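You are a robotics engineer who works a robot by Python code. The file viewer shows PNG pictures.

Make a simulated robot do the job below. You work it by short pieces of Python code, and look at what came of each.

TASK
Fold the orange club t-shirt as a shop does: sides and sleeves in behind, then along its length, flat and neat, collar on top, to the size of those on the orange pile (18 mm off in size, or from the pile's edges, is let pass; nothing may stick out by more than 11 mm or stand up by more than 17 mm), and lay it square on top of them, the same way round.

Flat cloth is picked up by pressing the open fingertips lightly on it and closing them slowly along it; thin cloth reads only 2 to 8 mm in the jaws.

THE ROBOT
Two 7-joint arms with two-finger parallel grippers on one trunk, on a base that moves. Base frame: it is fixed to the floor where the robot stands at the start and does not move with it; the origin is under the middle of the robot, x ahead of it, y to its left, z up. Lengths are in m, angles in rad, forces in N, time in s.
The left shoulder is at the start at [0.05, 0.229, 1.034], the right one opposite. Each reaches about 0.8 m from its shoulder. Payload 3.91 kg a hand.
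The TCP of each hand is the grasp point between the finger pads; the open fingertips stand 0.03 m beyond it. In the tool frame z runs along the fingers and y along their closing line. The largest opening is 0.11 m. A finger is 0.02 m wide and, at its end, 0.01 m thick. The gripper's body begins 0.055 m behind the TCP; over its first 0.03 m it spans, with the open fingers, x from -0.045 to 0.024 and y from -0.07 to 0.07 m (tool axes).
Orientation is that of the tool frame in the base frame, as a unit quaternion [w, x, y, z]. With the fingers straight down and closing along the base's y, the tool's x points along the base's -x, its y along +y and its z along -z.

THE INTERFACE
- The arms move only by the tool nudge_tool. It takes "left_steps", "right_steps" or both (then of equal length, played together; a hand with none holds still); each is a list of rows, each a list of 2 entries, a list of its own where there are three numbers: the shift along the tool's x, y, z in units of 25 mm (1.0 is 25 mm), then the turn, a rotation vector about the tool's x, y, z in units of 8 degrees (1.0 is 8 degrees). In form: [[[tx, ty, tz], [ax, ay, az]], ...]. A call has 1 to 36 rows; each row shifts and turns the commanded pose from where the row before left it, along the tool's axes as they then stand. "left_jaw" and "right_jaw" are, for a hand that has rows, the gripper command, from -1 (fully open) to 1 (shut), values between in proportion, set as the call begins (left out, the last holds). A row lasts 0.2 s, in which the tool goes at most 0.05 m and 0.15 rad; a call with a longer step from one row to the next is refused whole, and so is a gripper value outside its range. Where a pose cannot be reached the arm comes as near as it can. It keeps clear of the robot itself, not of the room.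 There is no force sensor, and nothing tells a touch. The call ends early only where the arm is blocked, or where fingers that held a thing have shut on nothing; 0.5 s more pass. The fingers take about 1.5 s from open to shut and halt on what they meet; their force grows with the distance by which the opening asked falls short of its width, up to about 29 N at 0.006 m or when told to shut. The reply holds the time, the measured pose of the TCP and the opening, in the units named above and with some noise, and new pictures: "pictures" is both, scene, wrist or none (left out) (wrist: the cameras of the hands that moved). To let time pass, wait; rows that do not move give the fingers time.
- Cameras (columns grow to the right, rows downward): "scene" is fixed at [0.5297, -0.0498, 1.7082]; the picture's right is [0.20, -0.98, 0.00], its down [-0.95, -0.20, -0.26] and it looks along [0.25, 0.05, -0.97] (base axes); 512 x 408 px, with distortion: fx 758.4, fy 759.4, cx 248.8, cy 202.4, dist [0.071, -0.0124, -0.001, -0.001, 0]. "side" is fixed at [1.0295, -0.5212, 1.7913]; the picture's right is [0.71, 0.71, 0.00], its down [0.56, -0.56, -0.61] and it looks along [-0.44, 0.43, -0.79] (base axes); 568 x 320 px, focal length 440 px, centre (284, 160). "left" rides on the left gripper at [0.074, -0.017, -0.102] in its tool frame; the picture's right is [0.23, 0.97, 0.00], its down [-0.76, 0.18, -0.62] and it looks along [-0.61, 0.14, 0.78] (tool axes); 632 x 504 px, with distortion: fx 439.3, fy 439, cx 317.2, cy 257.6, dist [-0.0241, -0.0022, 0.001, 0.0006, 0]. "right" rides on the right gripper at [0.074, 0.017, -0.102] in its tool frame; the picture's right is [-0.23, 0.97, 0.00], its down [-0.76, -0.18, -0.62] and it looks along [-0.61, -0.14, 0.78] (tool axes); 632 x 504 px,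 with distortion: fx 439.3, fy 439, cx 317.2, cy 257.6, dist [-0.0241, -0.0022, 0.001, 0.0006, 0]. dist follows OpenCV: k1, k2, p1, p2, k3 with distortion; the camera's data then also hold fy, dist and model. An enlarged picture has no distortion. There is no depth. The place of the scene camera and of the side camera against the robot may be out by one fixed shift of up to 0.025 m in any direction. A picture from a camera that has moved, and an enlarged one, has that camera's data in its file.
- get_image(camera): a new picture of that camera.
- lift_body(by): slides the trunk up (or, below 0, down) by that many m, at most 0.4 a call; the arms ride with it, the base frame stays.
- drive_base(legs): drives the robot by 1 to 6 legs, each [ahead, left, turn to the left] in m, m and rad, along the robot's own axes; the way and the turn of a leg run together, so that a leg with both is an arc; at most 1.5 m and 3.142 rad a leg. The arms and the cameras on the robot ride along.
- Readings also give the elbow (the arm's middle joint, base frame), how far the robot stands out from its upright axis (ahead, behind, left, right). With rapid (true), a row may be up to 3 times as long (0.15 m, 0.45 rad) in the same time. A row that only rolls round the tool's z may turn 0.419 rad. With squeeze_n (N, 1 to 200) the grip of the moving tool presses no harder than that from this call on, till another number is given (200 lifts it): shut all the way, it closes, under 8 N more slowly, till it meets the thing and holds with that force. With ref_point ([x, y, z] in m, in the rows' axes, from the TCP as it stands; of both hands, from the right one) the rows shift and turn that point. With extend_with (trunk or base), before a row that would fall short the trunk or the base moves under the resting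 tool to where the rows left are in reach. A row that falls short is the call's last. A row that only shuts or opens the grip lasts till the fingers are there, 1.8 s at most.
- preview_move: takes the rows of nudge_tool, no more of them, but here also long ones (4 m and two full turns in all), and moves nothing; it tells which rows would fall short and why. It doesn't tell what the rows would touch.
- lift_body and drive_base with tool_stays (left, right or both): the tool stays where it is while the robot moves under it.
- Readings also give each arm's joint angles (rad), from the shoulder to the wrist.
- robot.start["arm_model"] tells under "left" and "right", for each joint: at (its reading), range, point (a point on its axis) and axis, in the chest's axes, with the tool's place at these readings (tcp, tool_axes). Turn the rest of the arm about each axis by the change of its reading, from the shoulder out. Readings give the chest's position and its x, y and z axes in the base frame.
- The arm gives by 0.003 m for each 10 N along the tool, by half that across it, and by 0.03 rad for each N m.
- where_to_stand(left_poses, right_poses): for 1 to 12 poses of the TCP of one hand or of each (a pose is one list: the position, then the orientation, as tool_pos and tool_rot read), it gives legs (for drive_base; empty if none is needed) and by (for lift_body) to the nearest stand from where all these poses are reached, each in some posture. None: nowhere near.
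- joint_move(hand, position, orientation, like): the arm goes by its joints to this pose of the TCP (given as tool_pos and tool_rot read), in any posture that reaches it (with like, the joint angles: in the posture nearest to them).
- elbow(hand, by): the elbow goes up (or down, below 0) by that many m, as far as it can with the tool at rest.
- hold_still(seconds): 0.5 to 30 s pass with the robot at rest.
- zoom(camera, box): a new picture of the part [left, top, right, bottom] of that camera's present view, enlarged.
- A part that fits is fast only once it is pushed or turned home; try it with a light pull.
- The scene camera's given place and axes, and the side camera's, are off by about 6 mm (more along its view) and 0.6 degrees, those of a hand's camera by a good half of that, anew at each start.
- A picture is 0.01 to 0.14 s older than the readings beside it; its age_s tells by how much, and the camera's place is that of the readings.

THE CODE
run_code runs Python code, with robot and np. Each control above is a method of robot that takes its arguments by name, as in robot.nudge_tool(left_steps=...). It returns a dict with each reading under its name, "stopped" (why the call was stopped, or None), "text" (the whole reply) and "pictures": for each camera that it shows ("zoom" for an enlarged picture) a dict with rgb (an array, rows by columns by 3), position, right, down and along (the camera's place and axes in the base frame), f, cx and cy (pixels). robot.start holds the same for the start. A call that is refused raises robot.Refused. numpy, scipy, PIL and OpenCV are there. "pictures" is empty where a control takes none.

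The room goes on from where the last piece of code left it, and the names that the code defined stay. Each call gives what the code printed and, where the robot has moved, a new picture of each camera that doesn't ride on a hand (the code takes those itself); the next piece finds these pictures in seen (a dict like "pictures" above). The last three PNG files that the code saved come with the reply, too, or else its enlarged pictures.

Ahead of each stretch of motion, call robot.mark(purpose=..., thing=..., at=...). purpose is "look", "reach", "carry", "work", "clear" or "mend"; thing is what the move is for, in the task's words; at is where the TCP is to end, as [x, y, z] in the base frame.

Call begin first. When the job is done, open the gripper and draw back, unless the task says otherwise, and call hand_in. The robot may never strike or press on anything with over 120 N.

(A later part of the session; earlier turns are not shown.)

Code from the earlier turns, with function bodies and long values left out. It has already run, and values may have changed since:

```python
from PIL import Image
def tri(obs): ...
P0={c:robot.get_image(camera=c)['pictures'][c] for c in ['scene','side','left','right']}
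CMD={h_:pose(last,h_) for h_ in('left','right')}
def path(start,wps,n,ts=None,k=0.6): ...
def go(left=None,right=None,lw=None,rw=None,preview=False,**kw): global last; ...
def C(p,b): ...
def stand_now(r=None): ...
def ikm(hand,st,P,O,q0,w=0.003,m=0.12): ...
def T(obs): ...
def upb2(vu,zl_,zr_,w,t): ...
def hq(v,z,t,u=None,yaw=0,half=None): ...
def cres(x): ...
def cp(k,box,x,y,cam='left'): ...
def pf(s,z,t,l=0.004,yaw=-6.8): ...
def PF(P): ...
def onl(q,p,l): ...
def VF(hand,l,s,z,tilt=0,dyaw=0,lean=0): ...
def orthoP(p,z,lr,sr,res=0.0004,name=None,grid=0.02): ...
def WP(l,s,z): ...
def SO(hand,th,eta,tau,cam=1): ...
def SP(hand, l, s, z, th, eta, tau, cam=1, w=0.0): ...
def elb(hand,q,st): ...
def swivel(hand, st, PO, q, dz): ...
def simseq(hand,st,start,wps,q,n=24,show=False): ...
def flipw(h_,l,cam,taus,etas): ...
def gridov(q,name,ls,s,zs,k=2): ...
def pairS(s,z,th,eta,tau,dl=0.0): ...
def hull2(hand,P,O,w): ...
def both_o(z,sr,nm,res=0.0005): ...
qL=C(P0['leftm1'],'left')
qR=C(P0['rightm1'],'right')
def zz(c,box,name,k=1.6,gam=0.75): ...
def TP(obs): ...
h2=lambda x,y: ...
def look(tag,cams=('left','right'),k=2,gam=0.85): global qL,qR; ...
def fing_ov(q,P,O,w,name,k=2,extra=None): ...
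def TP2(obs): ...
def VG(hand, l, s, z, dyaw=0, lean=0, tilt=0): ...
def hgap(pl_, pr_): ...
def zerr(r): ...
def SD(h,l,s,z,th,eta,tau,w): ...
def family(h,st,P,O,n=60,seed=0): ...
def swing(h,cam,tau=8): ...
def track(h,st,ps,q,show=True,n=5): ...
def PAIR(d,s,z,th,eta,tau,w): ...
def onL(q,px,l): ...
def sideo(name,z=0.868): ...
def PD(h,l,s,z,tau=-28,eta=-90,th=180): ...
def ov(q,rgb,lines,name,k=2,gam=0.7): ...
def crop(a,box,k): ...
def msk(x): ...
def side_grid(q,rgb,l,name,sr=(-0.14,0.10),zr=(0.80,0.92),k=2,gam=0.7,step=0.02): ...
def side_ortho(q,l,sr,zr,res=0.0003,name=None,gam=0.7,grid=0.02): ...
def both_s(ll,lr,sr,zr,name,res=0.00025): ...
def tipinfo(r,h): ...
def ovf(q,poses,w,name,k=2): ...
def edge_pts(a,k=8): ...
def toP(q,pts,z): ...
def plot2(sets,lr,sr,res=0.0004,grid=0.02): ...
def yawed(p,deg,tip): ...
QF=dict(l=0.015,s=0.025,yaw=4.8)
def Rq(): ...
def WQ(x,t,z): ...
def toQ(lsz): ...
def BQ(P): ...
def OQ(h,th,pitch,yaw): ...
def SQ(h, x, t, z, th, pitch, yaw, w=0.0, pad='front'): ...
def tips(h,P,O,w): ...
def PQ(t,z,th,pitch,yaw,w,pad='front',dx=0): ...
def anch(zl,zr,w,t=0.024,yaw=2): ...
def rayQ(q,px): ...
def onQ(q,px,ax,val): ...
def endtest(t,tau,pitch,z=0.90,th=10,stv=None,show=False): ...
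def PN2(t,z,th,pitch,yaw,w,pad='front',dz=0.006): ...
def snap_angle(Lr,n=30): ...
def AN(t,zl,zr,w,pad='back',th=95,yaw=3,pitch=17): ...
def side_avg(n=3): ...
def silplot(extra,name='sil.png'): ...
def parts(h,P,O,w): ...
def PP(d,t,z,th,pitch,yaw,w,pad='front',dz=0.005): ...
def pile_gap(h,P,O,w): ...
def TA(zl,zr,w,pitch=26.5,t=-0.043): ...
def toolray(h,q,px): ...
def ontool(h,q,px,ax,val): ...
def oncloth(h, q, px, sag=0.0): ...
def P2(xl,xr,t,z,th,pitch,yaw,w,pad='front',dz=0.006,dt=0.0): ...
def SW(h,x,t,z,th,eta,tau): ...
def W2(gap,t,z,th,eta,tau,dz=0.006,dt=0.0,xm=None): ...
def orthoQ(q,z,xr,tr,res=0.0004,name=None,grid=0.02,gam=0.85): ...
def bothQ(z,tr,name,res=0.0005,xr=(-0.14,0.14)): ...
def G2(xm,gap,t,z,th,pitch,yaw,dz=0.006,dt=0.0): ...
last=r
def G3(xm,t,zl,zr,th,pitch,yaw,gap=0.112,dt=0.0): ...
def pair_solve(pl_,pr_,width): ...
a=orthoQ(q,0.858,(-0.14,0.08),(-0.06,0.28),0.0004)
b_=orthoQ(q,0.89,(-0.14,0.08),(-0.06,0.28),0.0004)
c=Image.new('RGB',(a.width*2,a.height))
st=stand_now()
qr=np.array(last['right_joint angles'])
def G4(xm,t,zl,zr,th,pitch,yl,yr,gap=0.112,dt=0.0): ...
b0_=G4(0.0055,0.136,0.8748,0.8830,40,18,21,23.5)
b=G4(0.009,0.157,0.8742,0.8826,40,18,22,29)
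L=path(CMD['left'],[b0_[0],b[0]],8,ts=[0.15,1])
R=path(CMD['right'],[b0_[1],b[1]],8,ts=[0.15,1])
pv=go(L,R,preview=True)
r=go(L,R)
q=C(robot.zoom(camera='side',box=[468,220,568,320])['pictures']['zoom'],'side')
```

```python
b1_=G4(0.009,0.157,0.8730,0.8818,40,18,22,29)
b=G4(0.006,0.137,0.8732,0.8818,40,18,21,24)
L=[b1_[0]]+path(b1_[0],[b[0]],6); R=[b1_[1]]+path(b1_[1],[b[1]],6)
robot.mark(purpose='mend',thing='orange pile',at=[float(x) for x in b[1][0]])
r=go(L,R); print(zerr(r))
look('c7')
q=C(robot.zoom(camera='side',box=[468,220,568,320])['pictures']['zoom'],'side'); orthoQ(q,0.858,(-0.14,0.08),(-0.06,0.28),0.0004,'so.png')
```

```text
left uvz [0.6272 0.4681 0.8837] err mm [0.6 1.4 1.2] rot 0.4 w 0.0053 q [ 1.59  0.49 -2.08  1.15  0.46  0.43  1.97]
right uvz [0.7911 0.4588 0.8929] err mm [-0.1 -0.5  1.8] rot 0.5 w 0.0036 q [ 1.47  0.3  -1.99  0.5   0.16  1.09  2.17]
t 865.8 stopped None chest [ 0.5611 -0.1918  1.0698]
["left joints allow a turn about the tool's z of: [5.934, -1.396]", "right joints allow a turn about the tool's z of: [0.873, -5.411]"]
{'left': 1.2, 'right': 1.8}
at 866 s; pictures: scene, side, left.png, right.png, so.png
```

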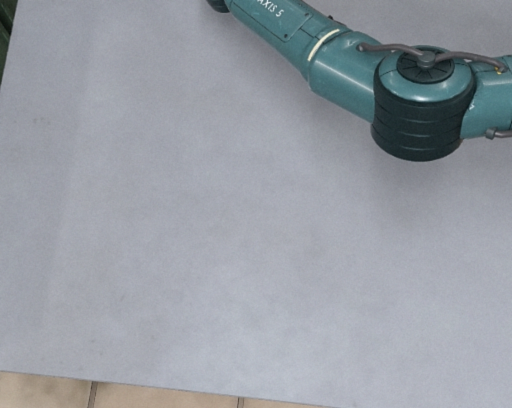

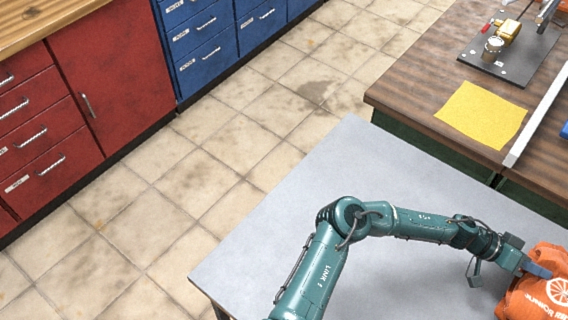

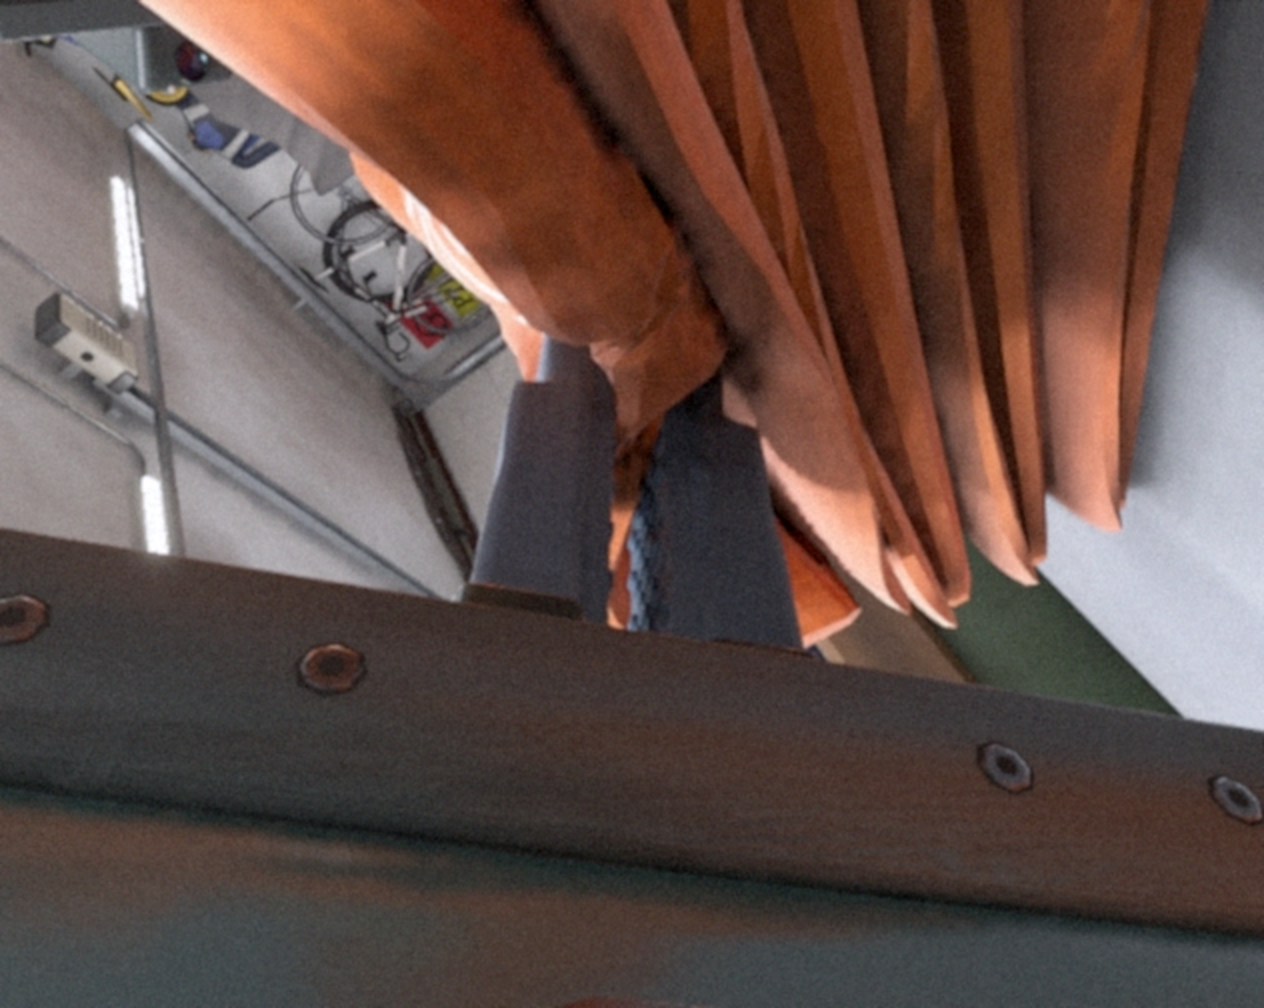

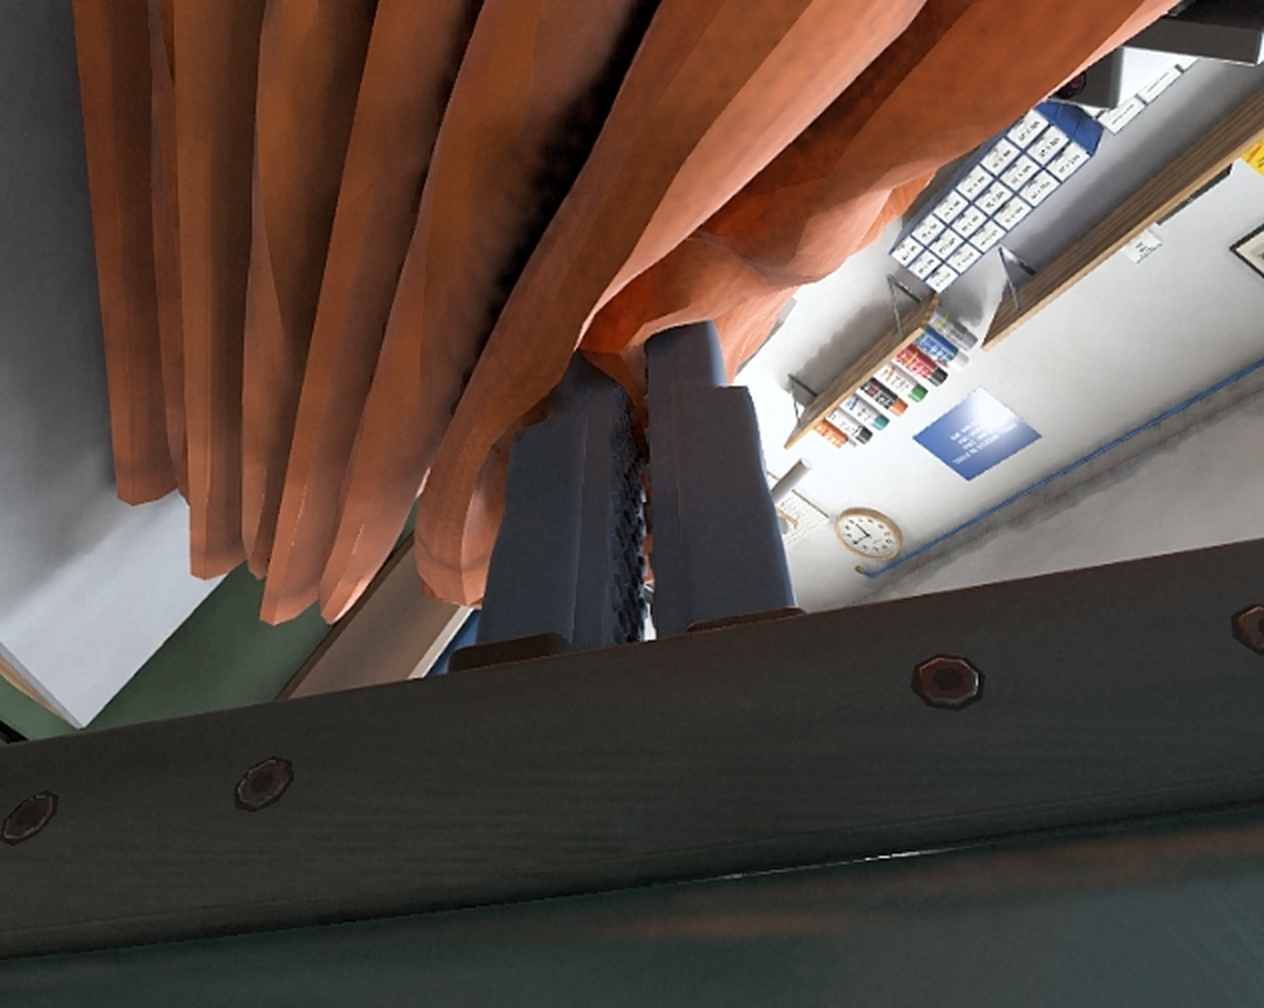

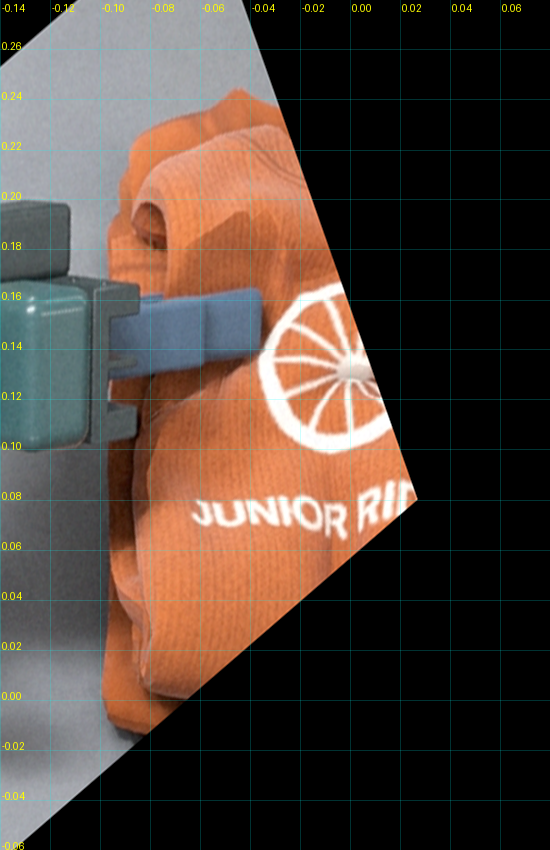

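```python
def meas(tag,pl_,pr_,hl,hr):
    global qL,qR
    qL=C(P0['left'+tag],'left'); qR=C(P0['right'+tag],'right')
    print(tag,'pile',pair_solve(pl_,pr_,0.188),'\n   hem',pair_solve(hl,hr,0.178))
    print('   fixed x: pile',onQ(qL,h2(*pl_),0,-0.089)[1],onQ(qR,h2(*pr_),0,0.099)[1],'hem',onQ(qL,h2(*hl),0,-0.089)[1],onQ(qR,h2(*hr),0,0.089)[1])
meas('c4',(962,652),(298,690),(907,637),(440,632))
meas('c5',(960,614),(330,625),(917,599),(445,596))
meas('c6',(957,612),(345,576),(912,600),(445,575))
meas('c7',(953,627),(330,623),(906,611),(450,602))
zz('left',[380,200,560,360],'lz.png',1.6,0.7); zz('right',[90,200,290,360],'rz.png',1.6,0.7)
```

```text
c4 pile (np.float64(0.002), array([-0.092 ,  0.2002,  0.8488]), array([0.096 , 0.2007, 0.8576])) 
   hem (np.float64(-0.0085), array([-0.0975,  0.1652,  0.8607]), array([0.0805, 0.1656, 0.8785]))
   fixed x: pile 0.2075 0.191 hem 0.1837 0.1469
c5 pile (np.float64(0.005), array([-0.089 ,  0.218 ,  0.8475]), array([0.099 , 0.2176, 0.8584])) 
   hem (np.float64(-0.0015), array([-0.0905,  0.1942,  0.8559]), array([0.0875, 0.1953, 0.8763]))
   fixed x: pile 0.218 0.2176 hem 0.1978 0.1918
c6 pile (np.float64(0.007), array([-0.087 ,  0.234 ,  0.8466]), array([0.101 , 0.2338, 0.8589])) 
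   hem (np.float64(0.0035), array([-0.0855,  0.218 ,  0.8546]), array([0.0925, 0.2181, 0.8768]))
   fixed x: pile 0.2284 0.2409 hem 0.2092 0.228
c7 pile (np.float64(0.006), array([-0.088 ,  0.2276,  0.8476]), array([0.1   , 0.2282, 0.8585])) 
   hem (np.float64(0.0005), array([-0.0885,  0.2029,  0.8564]), array([0.0895, 0.2026, 0.8786]))
   fixed x: pile 0.2247 0.2314 hem 0.2017 0.2038
lz.png (1011, 806)
rz.png (1011, 806)
at 866 s; pictures: lz.png, rz.png
```

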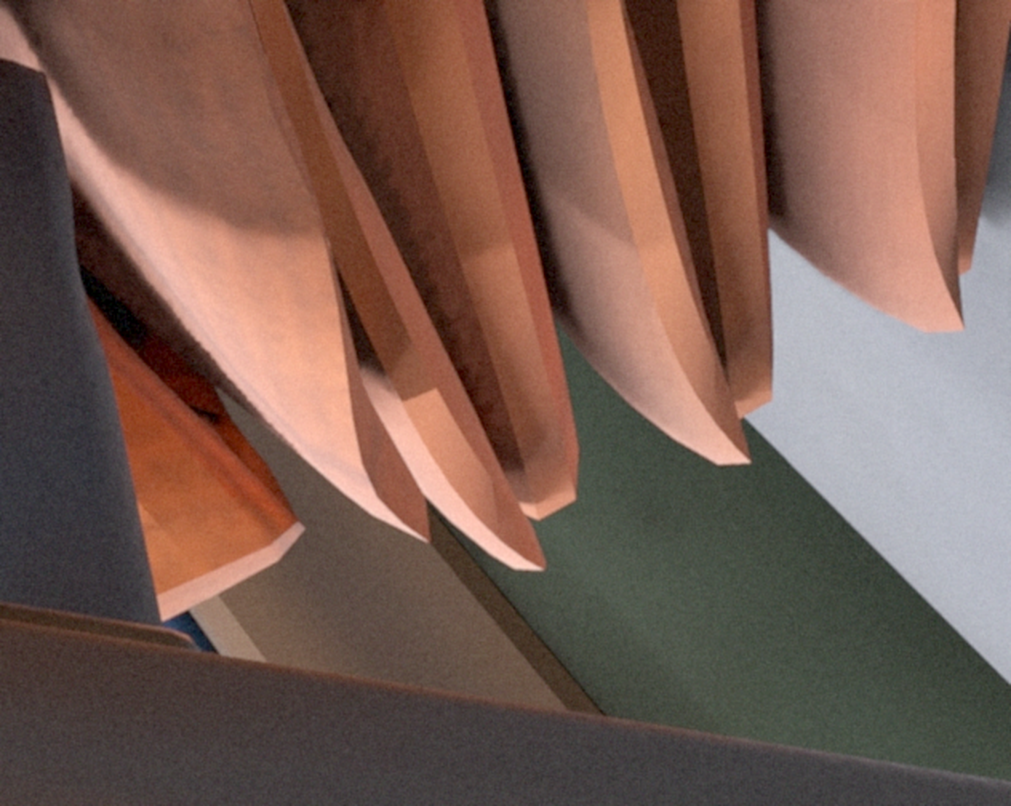

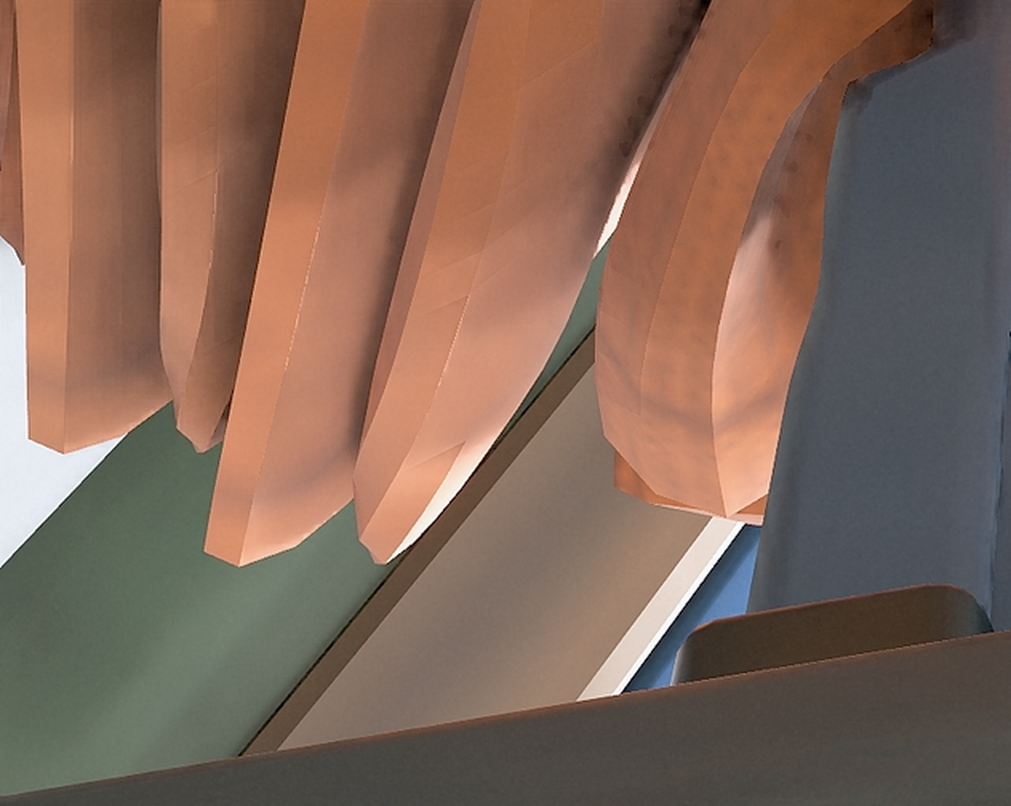

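```python
b1_=G4(0.006,0.137,0.8749,0.8836,40,18,21,24)
robot.mark(purpose='mend',thing='orange club t-shirt',at=[float(x) for x in G4(0.009,0.157,0.8749,0.8836,40,18,22,29)[1][0]])
r=go([b1_[0]],[b1_[1]]); print(zerr(r))
```

```text
left uvz [0.6273 0.4685 0.8842] err mm [0.6 1.8 0. ] rot 0.3 w 0.0053 q [ 1.59  0.49 -2.08  1.15  0.46  0.43  1.98]
right uvz [0.7909 0.4587 0.8931] err mm [-0.3 -0.6  0.2] rot 0.4 w 0.0036 q [ 1.47  0.3  -1.99  0.51  0.16  1.08  2.17]
t 866.5 stopped None chest [ 0.5612 -0.1916  1.0697]
["left joints allow a turn about the tool's z of: [5.934, -1.396]", "right joints allow a turn about the tool's z of: [0.873, -5.411]"]
{'left': 0.0, 'right': 0.2}
at 866 s; pictures: scene, side
```

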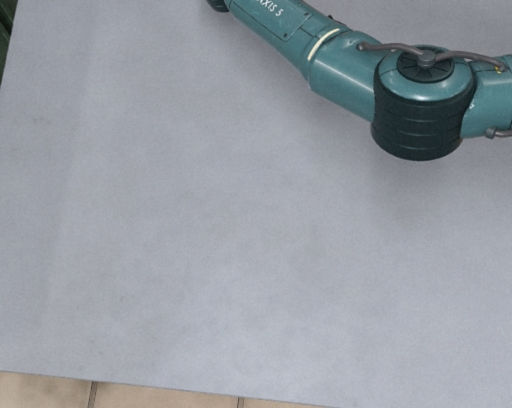

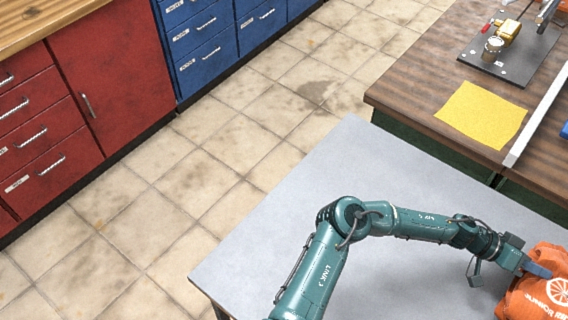

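```python
b=G4(0.010,0.159,0.8747,0.8836,40,18,22,30)
L=path(CMD['left'],[b[0]],7); R=path(CMD['right'],[b[1]],7)
r=go(L,R); print(zerr(r))
look('c8')
q=C(robot.zoom(camera='side',box=[468,220,568,320])['pictures']['zoom'],'side'); orthoQ(q,0.858,(-0.14,0.08),(-0.06,0.28),0.0004,'so.png')
```

```text
left uvz [0.6326 0.4881 0.8844] err mm [1.  0.1 0.4] rot 0.3 w 0.0055 q [ 1.58  0.42 -2.1   1.02  0.46  0.48  2.02]
right uvz [0.7933 0.4771 0.8934] err mm [-1.2 -1.4  0.5] rot 0.4 w 0.0036 q [ 1.47  0.28 -1.98  0.48  0.16  0.99  2.17]
t 868.5 stopped None chest [ 0.5611 -0.1919  1.0698]
["left joints allow a turn about the tool's z of: [5.934, -1.222]", "right joints allow a turn about the tool's z of: [0.873, -5.236]"]
{'left': 0.4, 'right': 0.5}
at 868 s; pictures: scene, side, left.png, right.png, so.png
```

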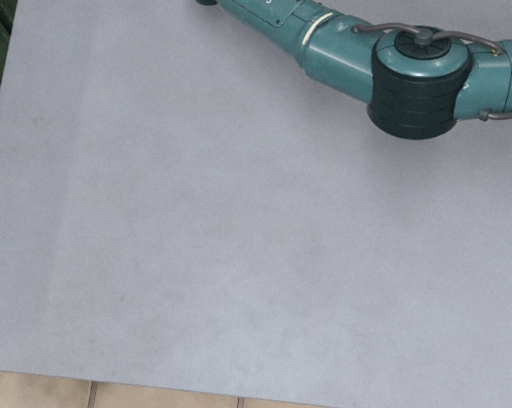

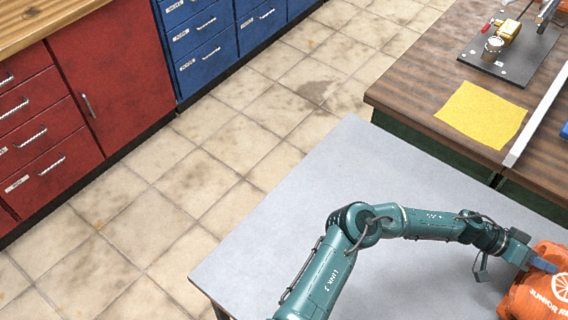

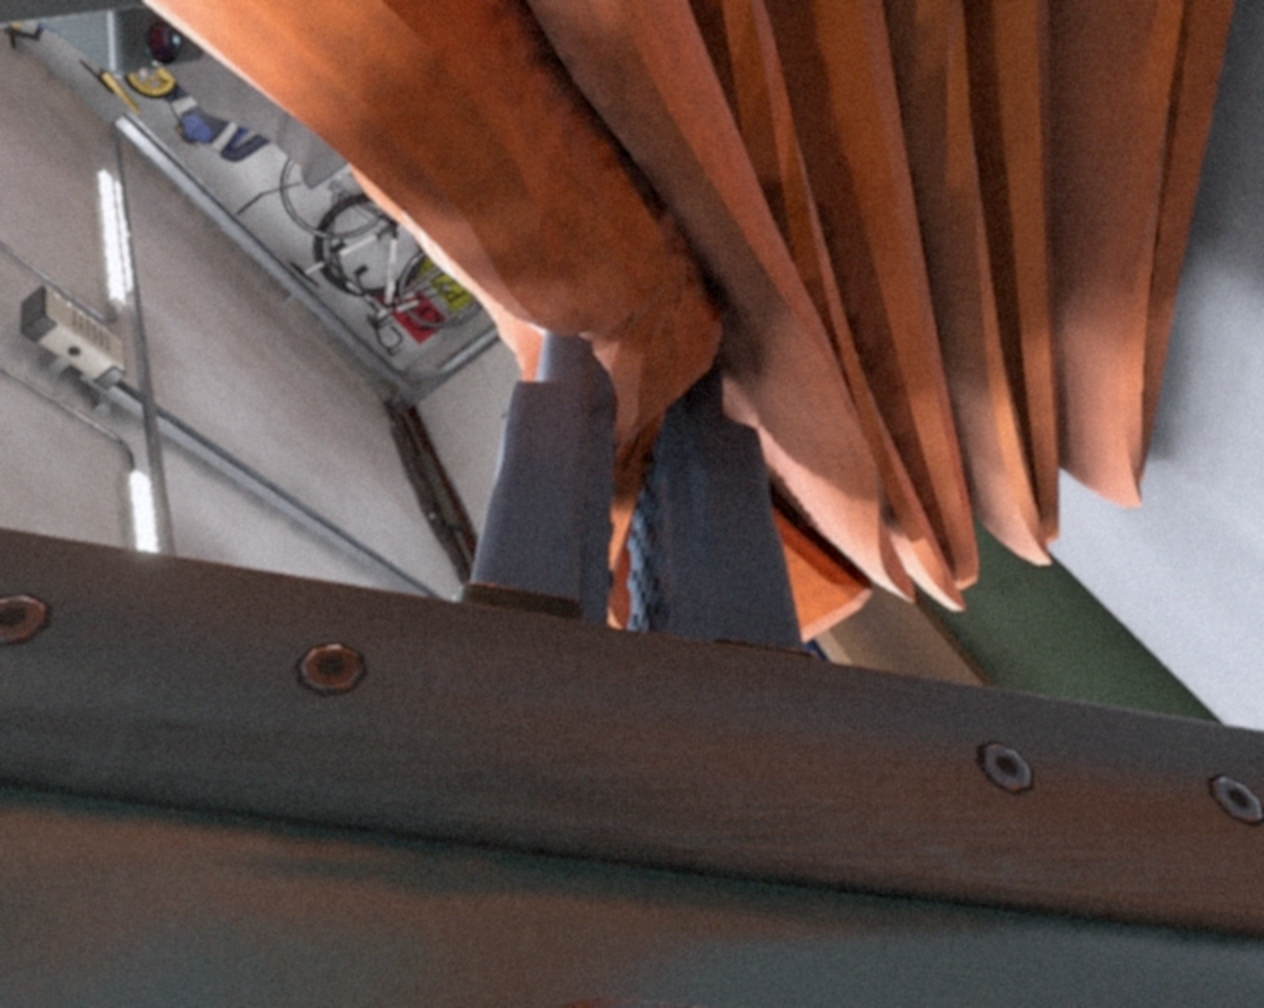

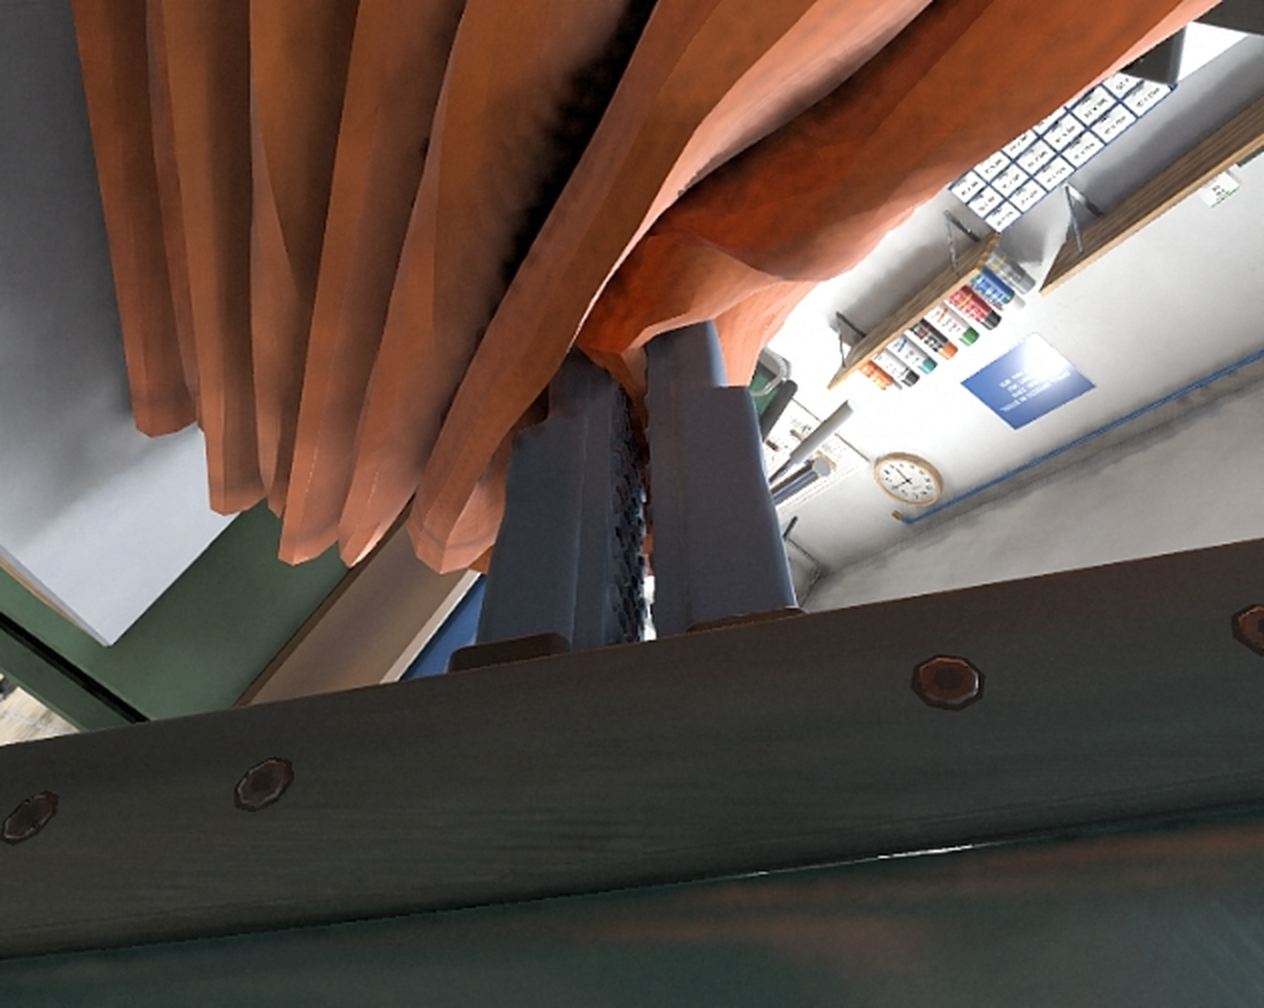

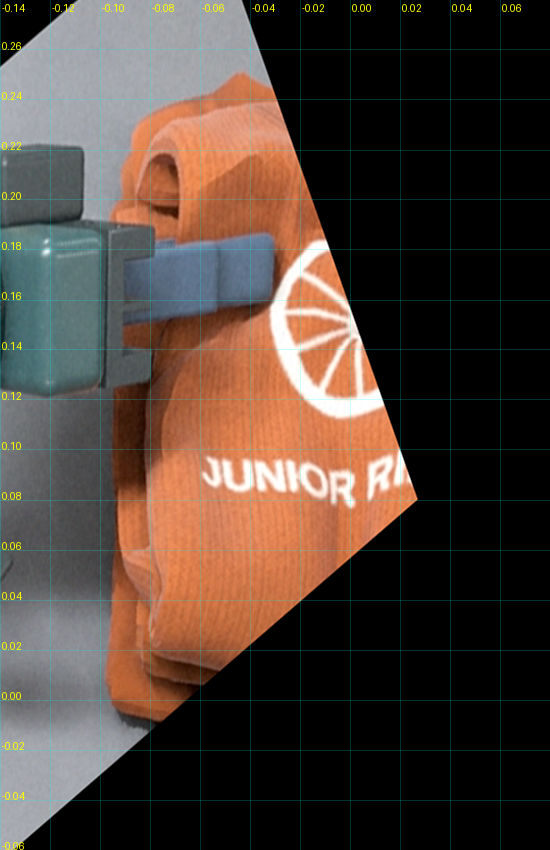

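```python
meas('c8',(962,609),(350,564),(913,599),(445,572))
p=Rq()@np.array([0.007,0.016,0]); QF.update(l=QF['l']+p[0],s=QF['s']+p[1]); print(QF)
meas('c8',(962,609),(350,564),(913,599),(445,572))
print([tips(h,*CMD[h],0)[0] for h in('left','right')])
st=stand_now(); qr=np.array(last['right_joint angles'])
for dzc in(0,-0.06):
    stv=(st[0],st[1],st[2],st[3]+dzc)
    for yaw in(30,35,40):
        s=''
        for t,z,th,p in((0.117,0.888,8,14),(0.15,0.93,45,10),(0.165,0.93,45,10),(0.175,0.93,45,10)):
            q,e=ikm('right',stv,*SQ('right',0.0615,t,z,th,p,yaw,0,'mid'),qr,m=0.06); s+=f' | t{t} e{e:.3f} q4 {q[3]:.2f} q7 {q[6]:.2f}'
        print(dzc,yaw,s)
for yaw in(18,22,26):
    q,e=ikm('right',st,*SQ('right',0.0615,0.12,0.888,8,14,yaw,0,'mid'),qr,m=0.06); print(yaw,round(e,4),q.round(2))
```

```text
c8 pile (np.float64(0.007), array([-0.087 ,  0.2348,  0.8465]), array([0.101 , 0.2336, 0.8587])) 
   hem (np.float64(0.0045), array([-0.0845,  0.221 ,  0.8549]), array([0.0935, 0.2211, 0.8768]))
   fixed x: pile 0.2291 0.2408 hem 0.2096 0.2344
{'l': np.float64(0.02473106705650984), 's': np.float64(0.060162410913499206), 'yaw': 6.2}
c8 pile (np.float64(0.0), array([-0.094 ,  0.2188,  0.8465]), array([0.094 , 0.2176, 0.8587])) 
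   hem (np.float64(-0.0025), array([-0.0915,  0.205 ,  0.8549]), array([0.0865, 0.2051, 0.8768]))
   fixed x: pile 0.233 0.1996 hem 0.2113 0.1977
[array([-0.053 ,  0.143 ,  0.8747]), array([0.059 , 0.143 , 0.8836])]
0 30  | t0.117 e0.000 q4 0.78 q7 2.57 | t0.15 e0.000 q4 0.43 q7 2.08 | t0.165 e0.007 q4 0.14 q7 2.12 | t0.175 e0.015 q4 0.13 q7 2.12
0 35  | t0.117 e0.000 q4 0.94 q7 2.50 | t0.15 e0.000 q4 0.70 q7 2.02 | t0.165 e0.000 q4 0.49 q7 2.05 | t0.175 e0.000 q4 0.22 q7 2.08
0 40  | t0.117 e0.000 q4 1.07 q7 2.43 | t0.15 e0.000 q4 0.87 q7 1.97 | t0.165 e0.000 q4 0.72 q7 1.99 | t0.175 e0.000 q4 0.60 q7 2.01
-0.06 30  | t0.117 e0.000 q4 0.88 q7 2.67 | t0.15 e0.000 q4 0.56 q7 2.17 | t0.165 e0.001 q4 0.18 q7 2.21 | t0.175 e0.009 q4 0.13 q7 2.22
-0.06 35  | t0.117 e0.000 q4 1.02 q7 2.61 | t0.15 e0.000 q4 0.78 q7 2.13 | t0.165 e0.000 q4 0.60 q7 2.15 | t0.175 e0.000 q4 0.44 q7 2.17
-0.06 40  | t0.117 e0.000 q4 1.14 q7 2.54 | t0.15 e0.000 q4 0.93 q7 2.10 | t0.165 e0.000 q4 0.80 q7 2.11 | t0.175 e0.000 q4 0.70 q7 2.12
18 0.0117 [ 1.39  0.15 -1.97  0.13  0.19  1.38  2.72]
22 0.0003 [ 1.41  0.2  -1.98  0.25  0.22  1.27  2.7 ]
26 0.0 [ 1.47  0.34 -2.01  0.58  0.26  1.04  2.63]
at 868 s; pictures: none, as the robot has not moved
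```

```python
u=[G4(0.004,0.146,0.905,0.913,48,14,20,31),G4(0.006,0.150,0.936,0.942,62,6,18,31)]
L=path(CMD['left'],[p[0] for p in u],9); R=path(CMD['right'],[p[1] for p in u],9)
pv=go(L,R,preview=True); assert 'every row' in pv['text']
robot.mark(purpose='work',thing='orange club t-shirt',at=[float(x) for x in u[-1][1][0]])
r=go(L,R); print(zerr(r))
look('c9')
zz('side',[440,180,568,320],'side_z.png',1.6)
```

```text
every row is in reach
left uvz [0.6334 0.4974 0.9383] err mm [ 0.4  0.9 -0.8] rot 0.3 w 0.0053 q [ 1.52  0.44 -1.92  0.93  0.45  0.65  1.64]
right uvz [0.7978 0.4848 0.9443] err mm [-0.8  0.5 -0.8] rot 0.3 w 0.0036 q [ 1.44  0.31 -1.8   0.48  0.2   1.02  1.78]
t 870.5 stopped None chest [ 0.5614 -0.1914  1.0708]
["left joints allow a turn about the tool's z of: [5.236, -1.571]", "right joints allow a turn about the tool's z of: [1.222, -4.887]"]
{'left': -0.8, 'right': -0.8}
side_z.png (908, 512)
at 871 s; pictures: scene, side, left.png, right.png, side_z.png
```

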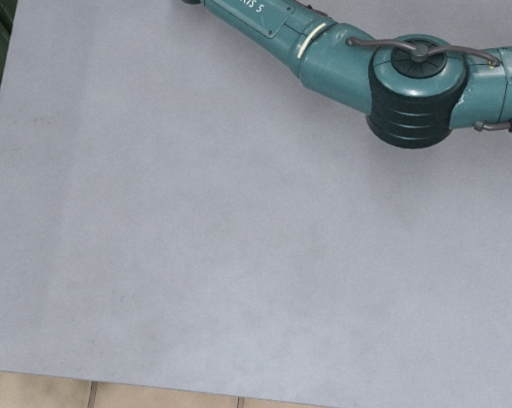

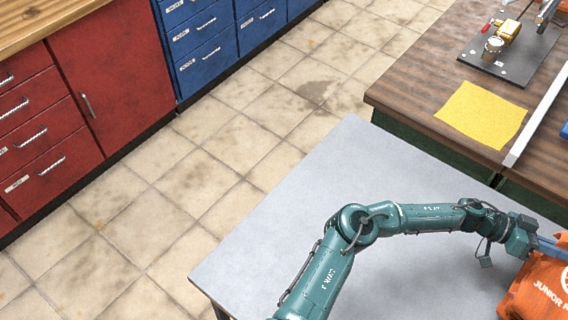

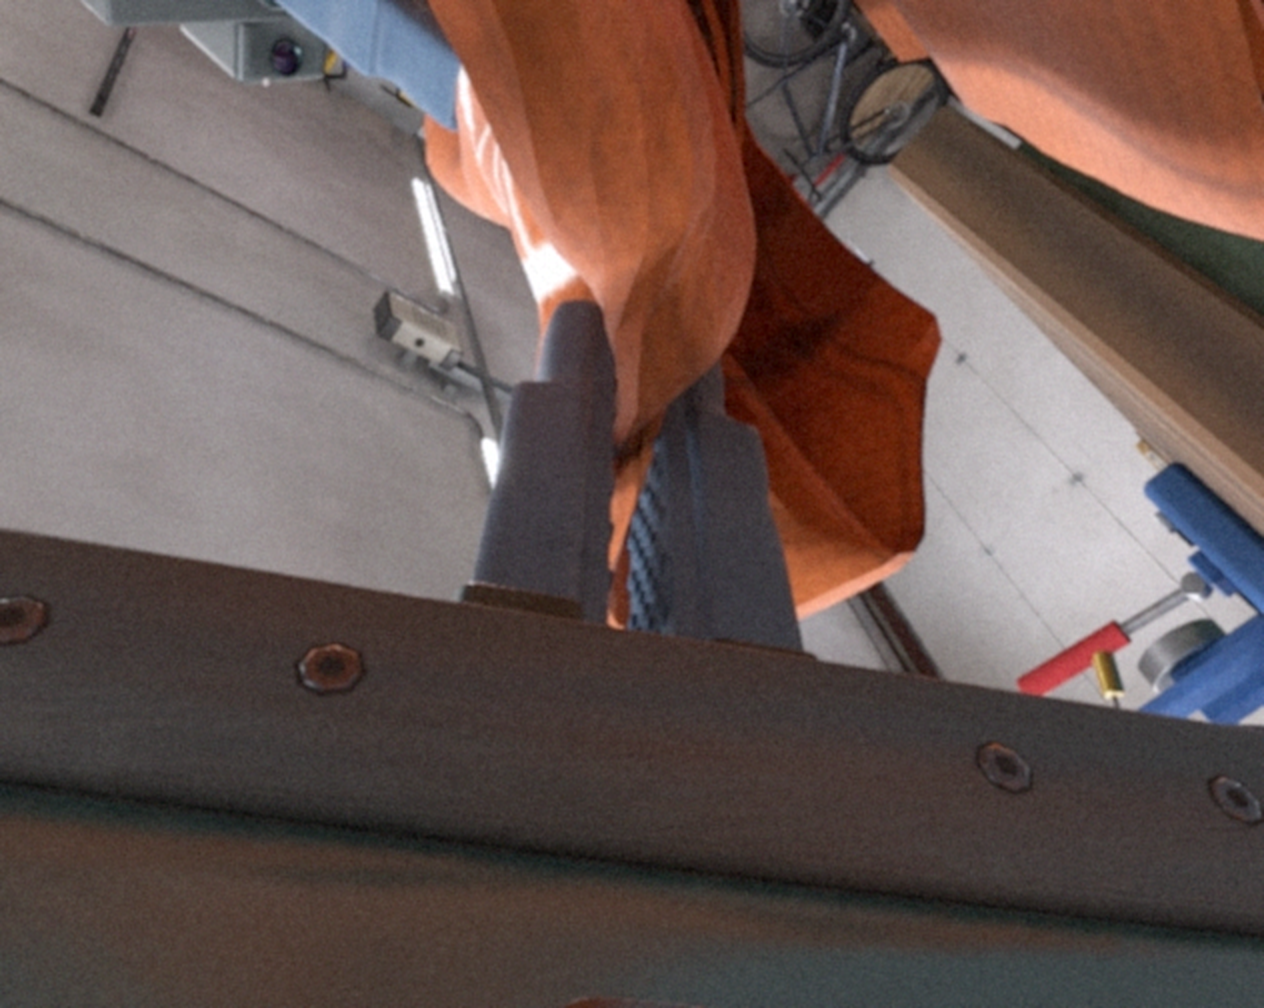

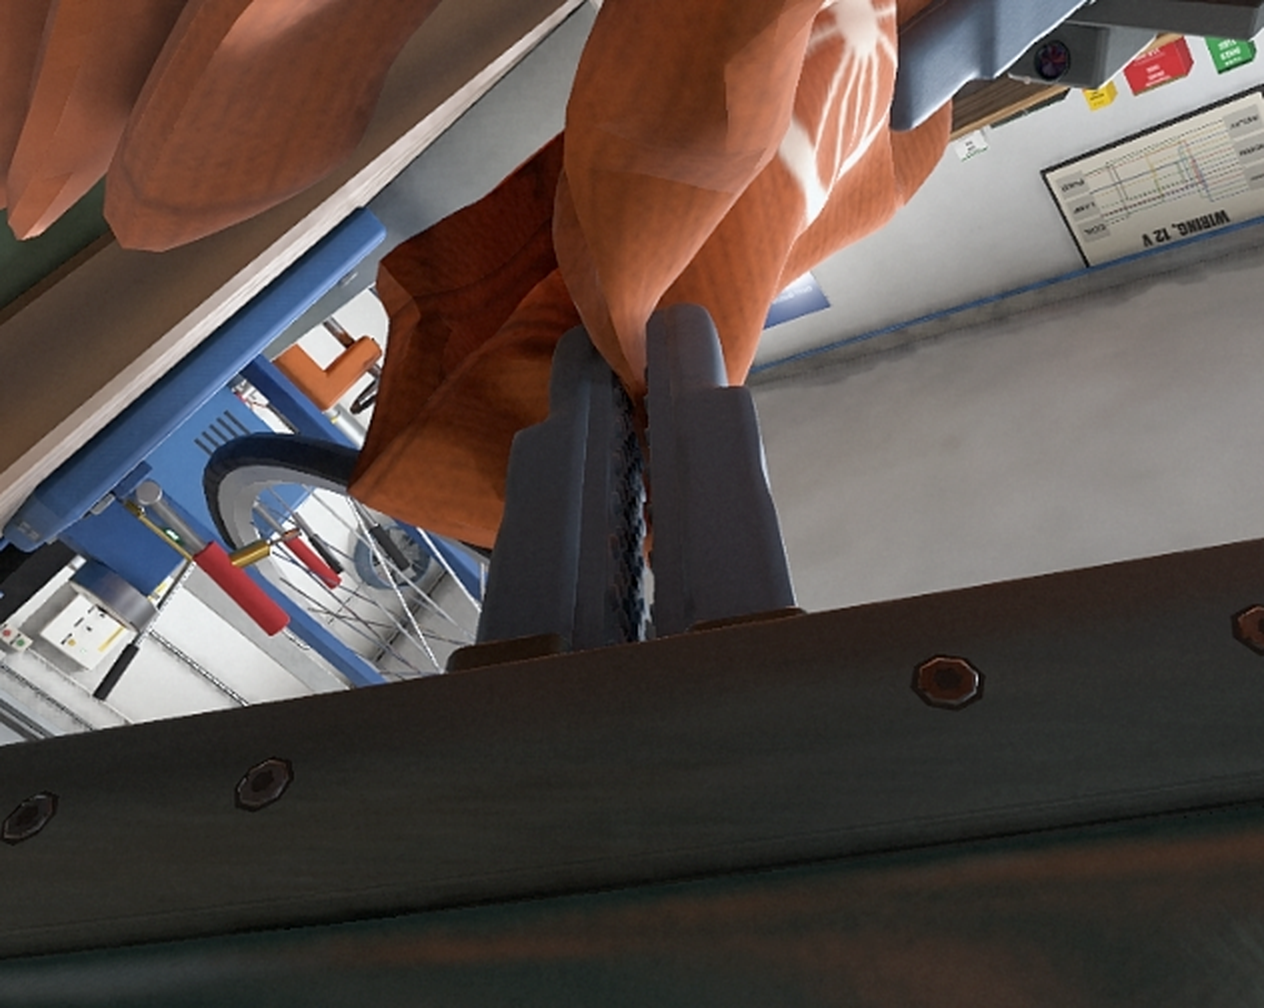

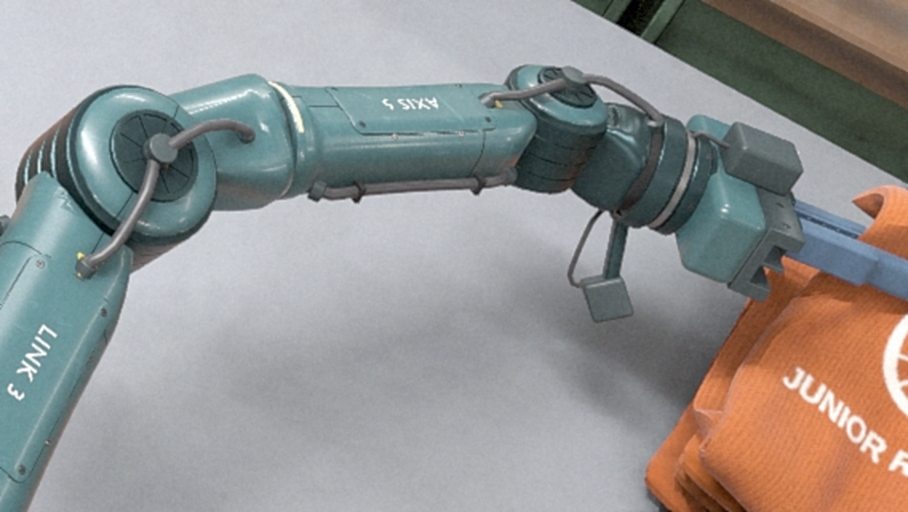

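```python
import inspect
look('d1')
qS=zz('side',[468,220,568,320],'side.png',k=1.6)
for h in('left','right'): print(h,tips(h,*CMD[h],0.004))
```

```text
side.png (908, 512)
left [array([-0.0494,  0.1483,  0.9369]), array([-0.0506,  0.1517,  0.9351])]
right [array([0.063 , 0.1515, 0.9412]), array([0.061 , 0.1485, 0.9428])]
at 871 s; pictures: left.png, right.png, side.png
```

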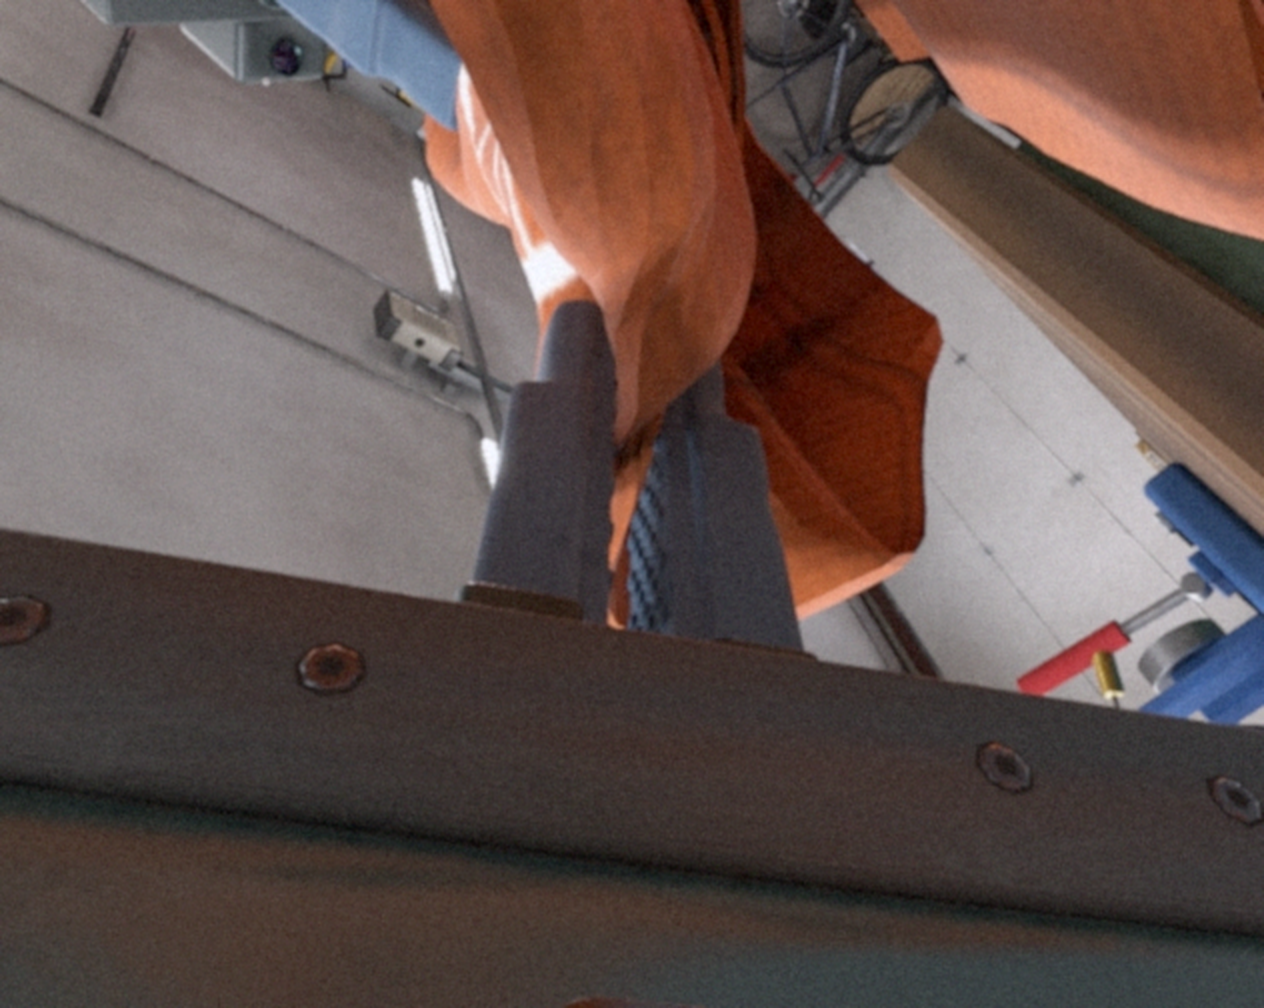

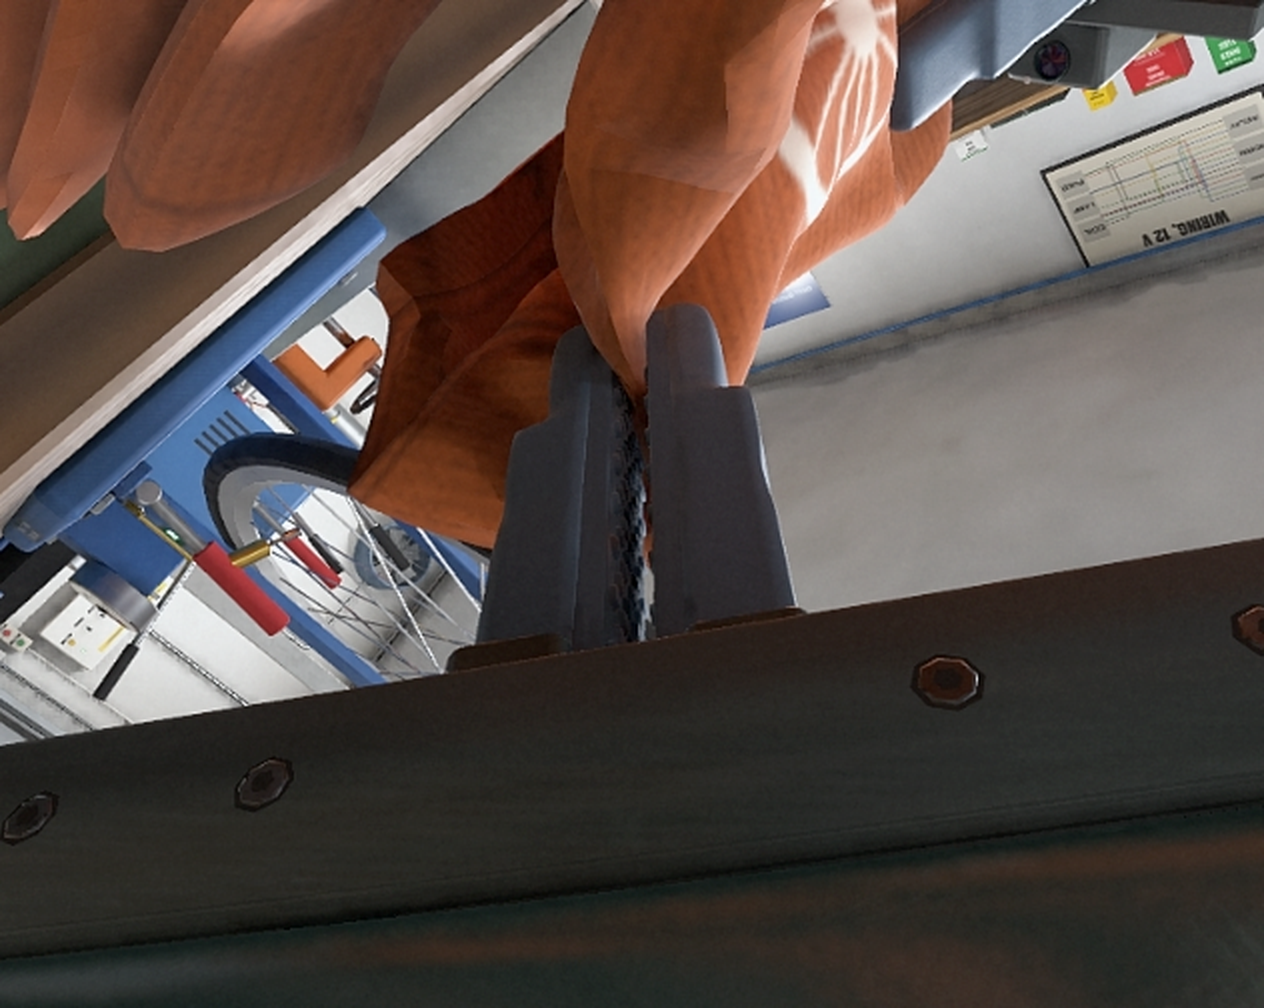

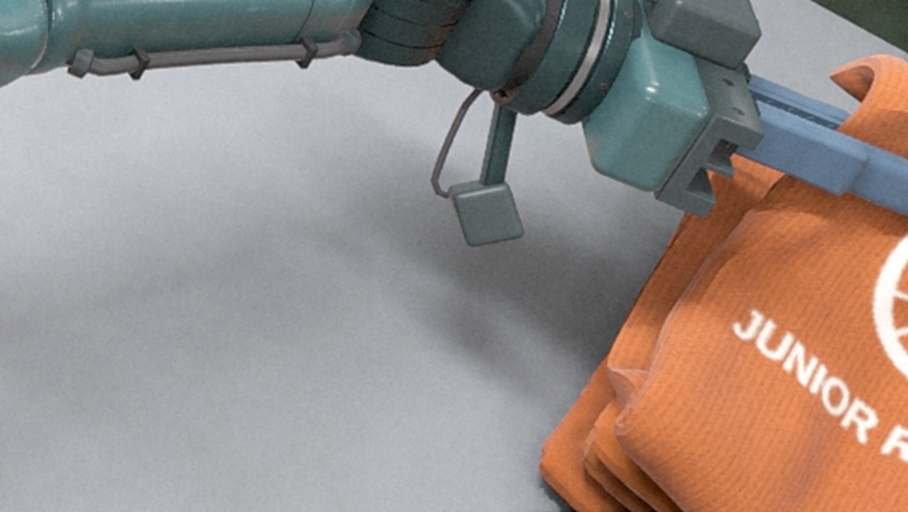

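```python
def TQ(pl,pr):
    X,e=tri([(qL,h2(*pl)),(qR,h2(*pr))]); return BQ(X).round(4),e
print(TQ((920,548),(380,262)))
print(TQ((938,322),(350,490)))
print(TQ((918,550),(386,240)))
robot.get_image(camera='scene')
p=robot.get_image(camera='scene')['pictures']['scene']; Image.fromarray(p['rgb']).resize((1024,816)).save('scene.png')
p=robot.get_image(camera='side')['pictures']['side']; Image.fromarray(p['rgb']).resize((1136,640)).save('sidef.png')
```

```text
(array([-0.0193,  0.3036,  0.9276]), [0.0214, 0.0214])
(array([0.0487, 0.3054, 0.9237]), [0.0249, 0.0249])
(array([-0.0231,  0.2969,  0.9253]), [0.023, 0.023])
at 871 s; pictures: scene.png, sidef.png
```

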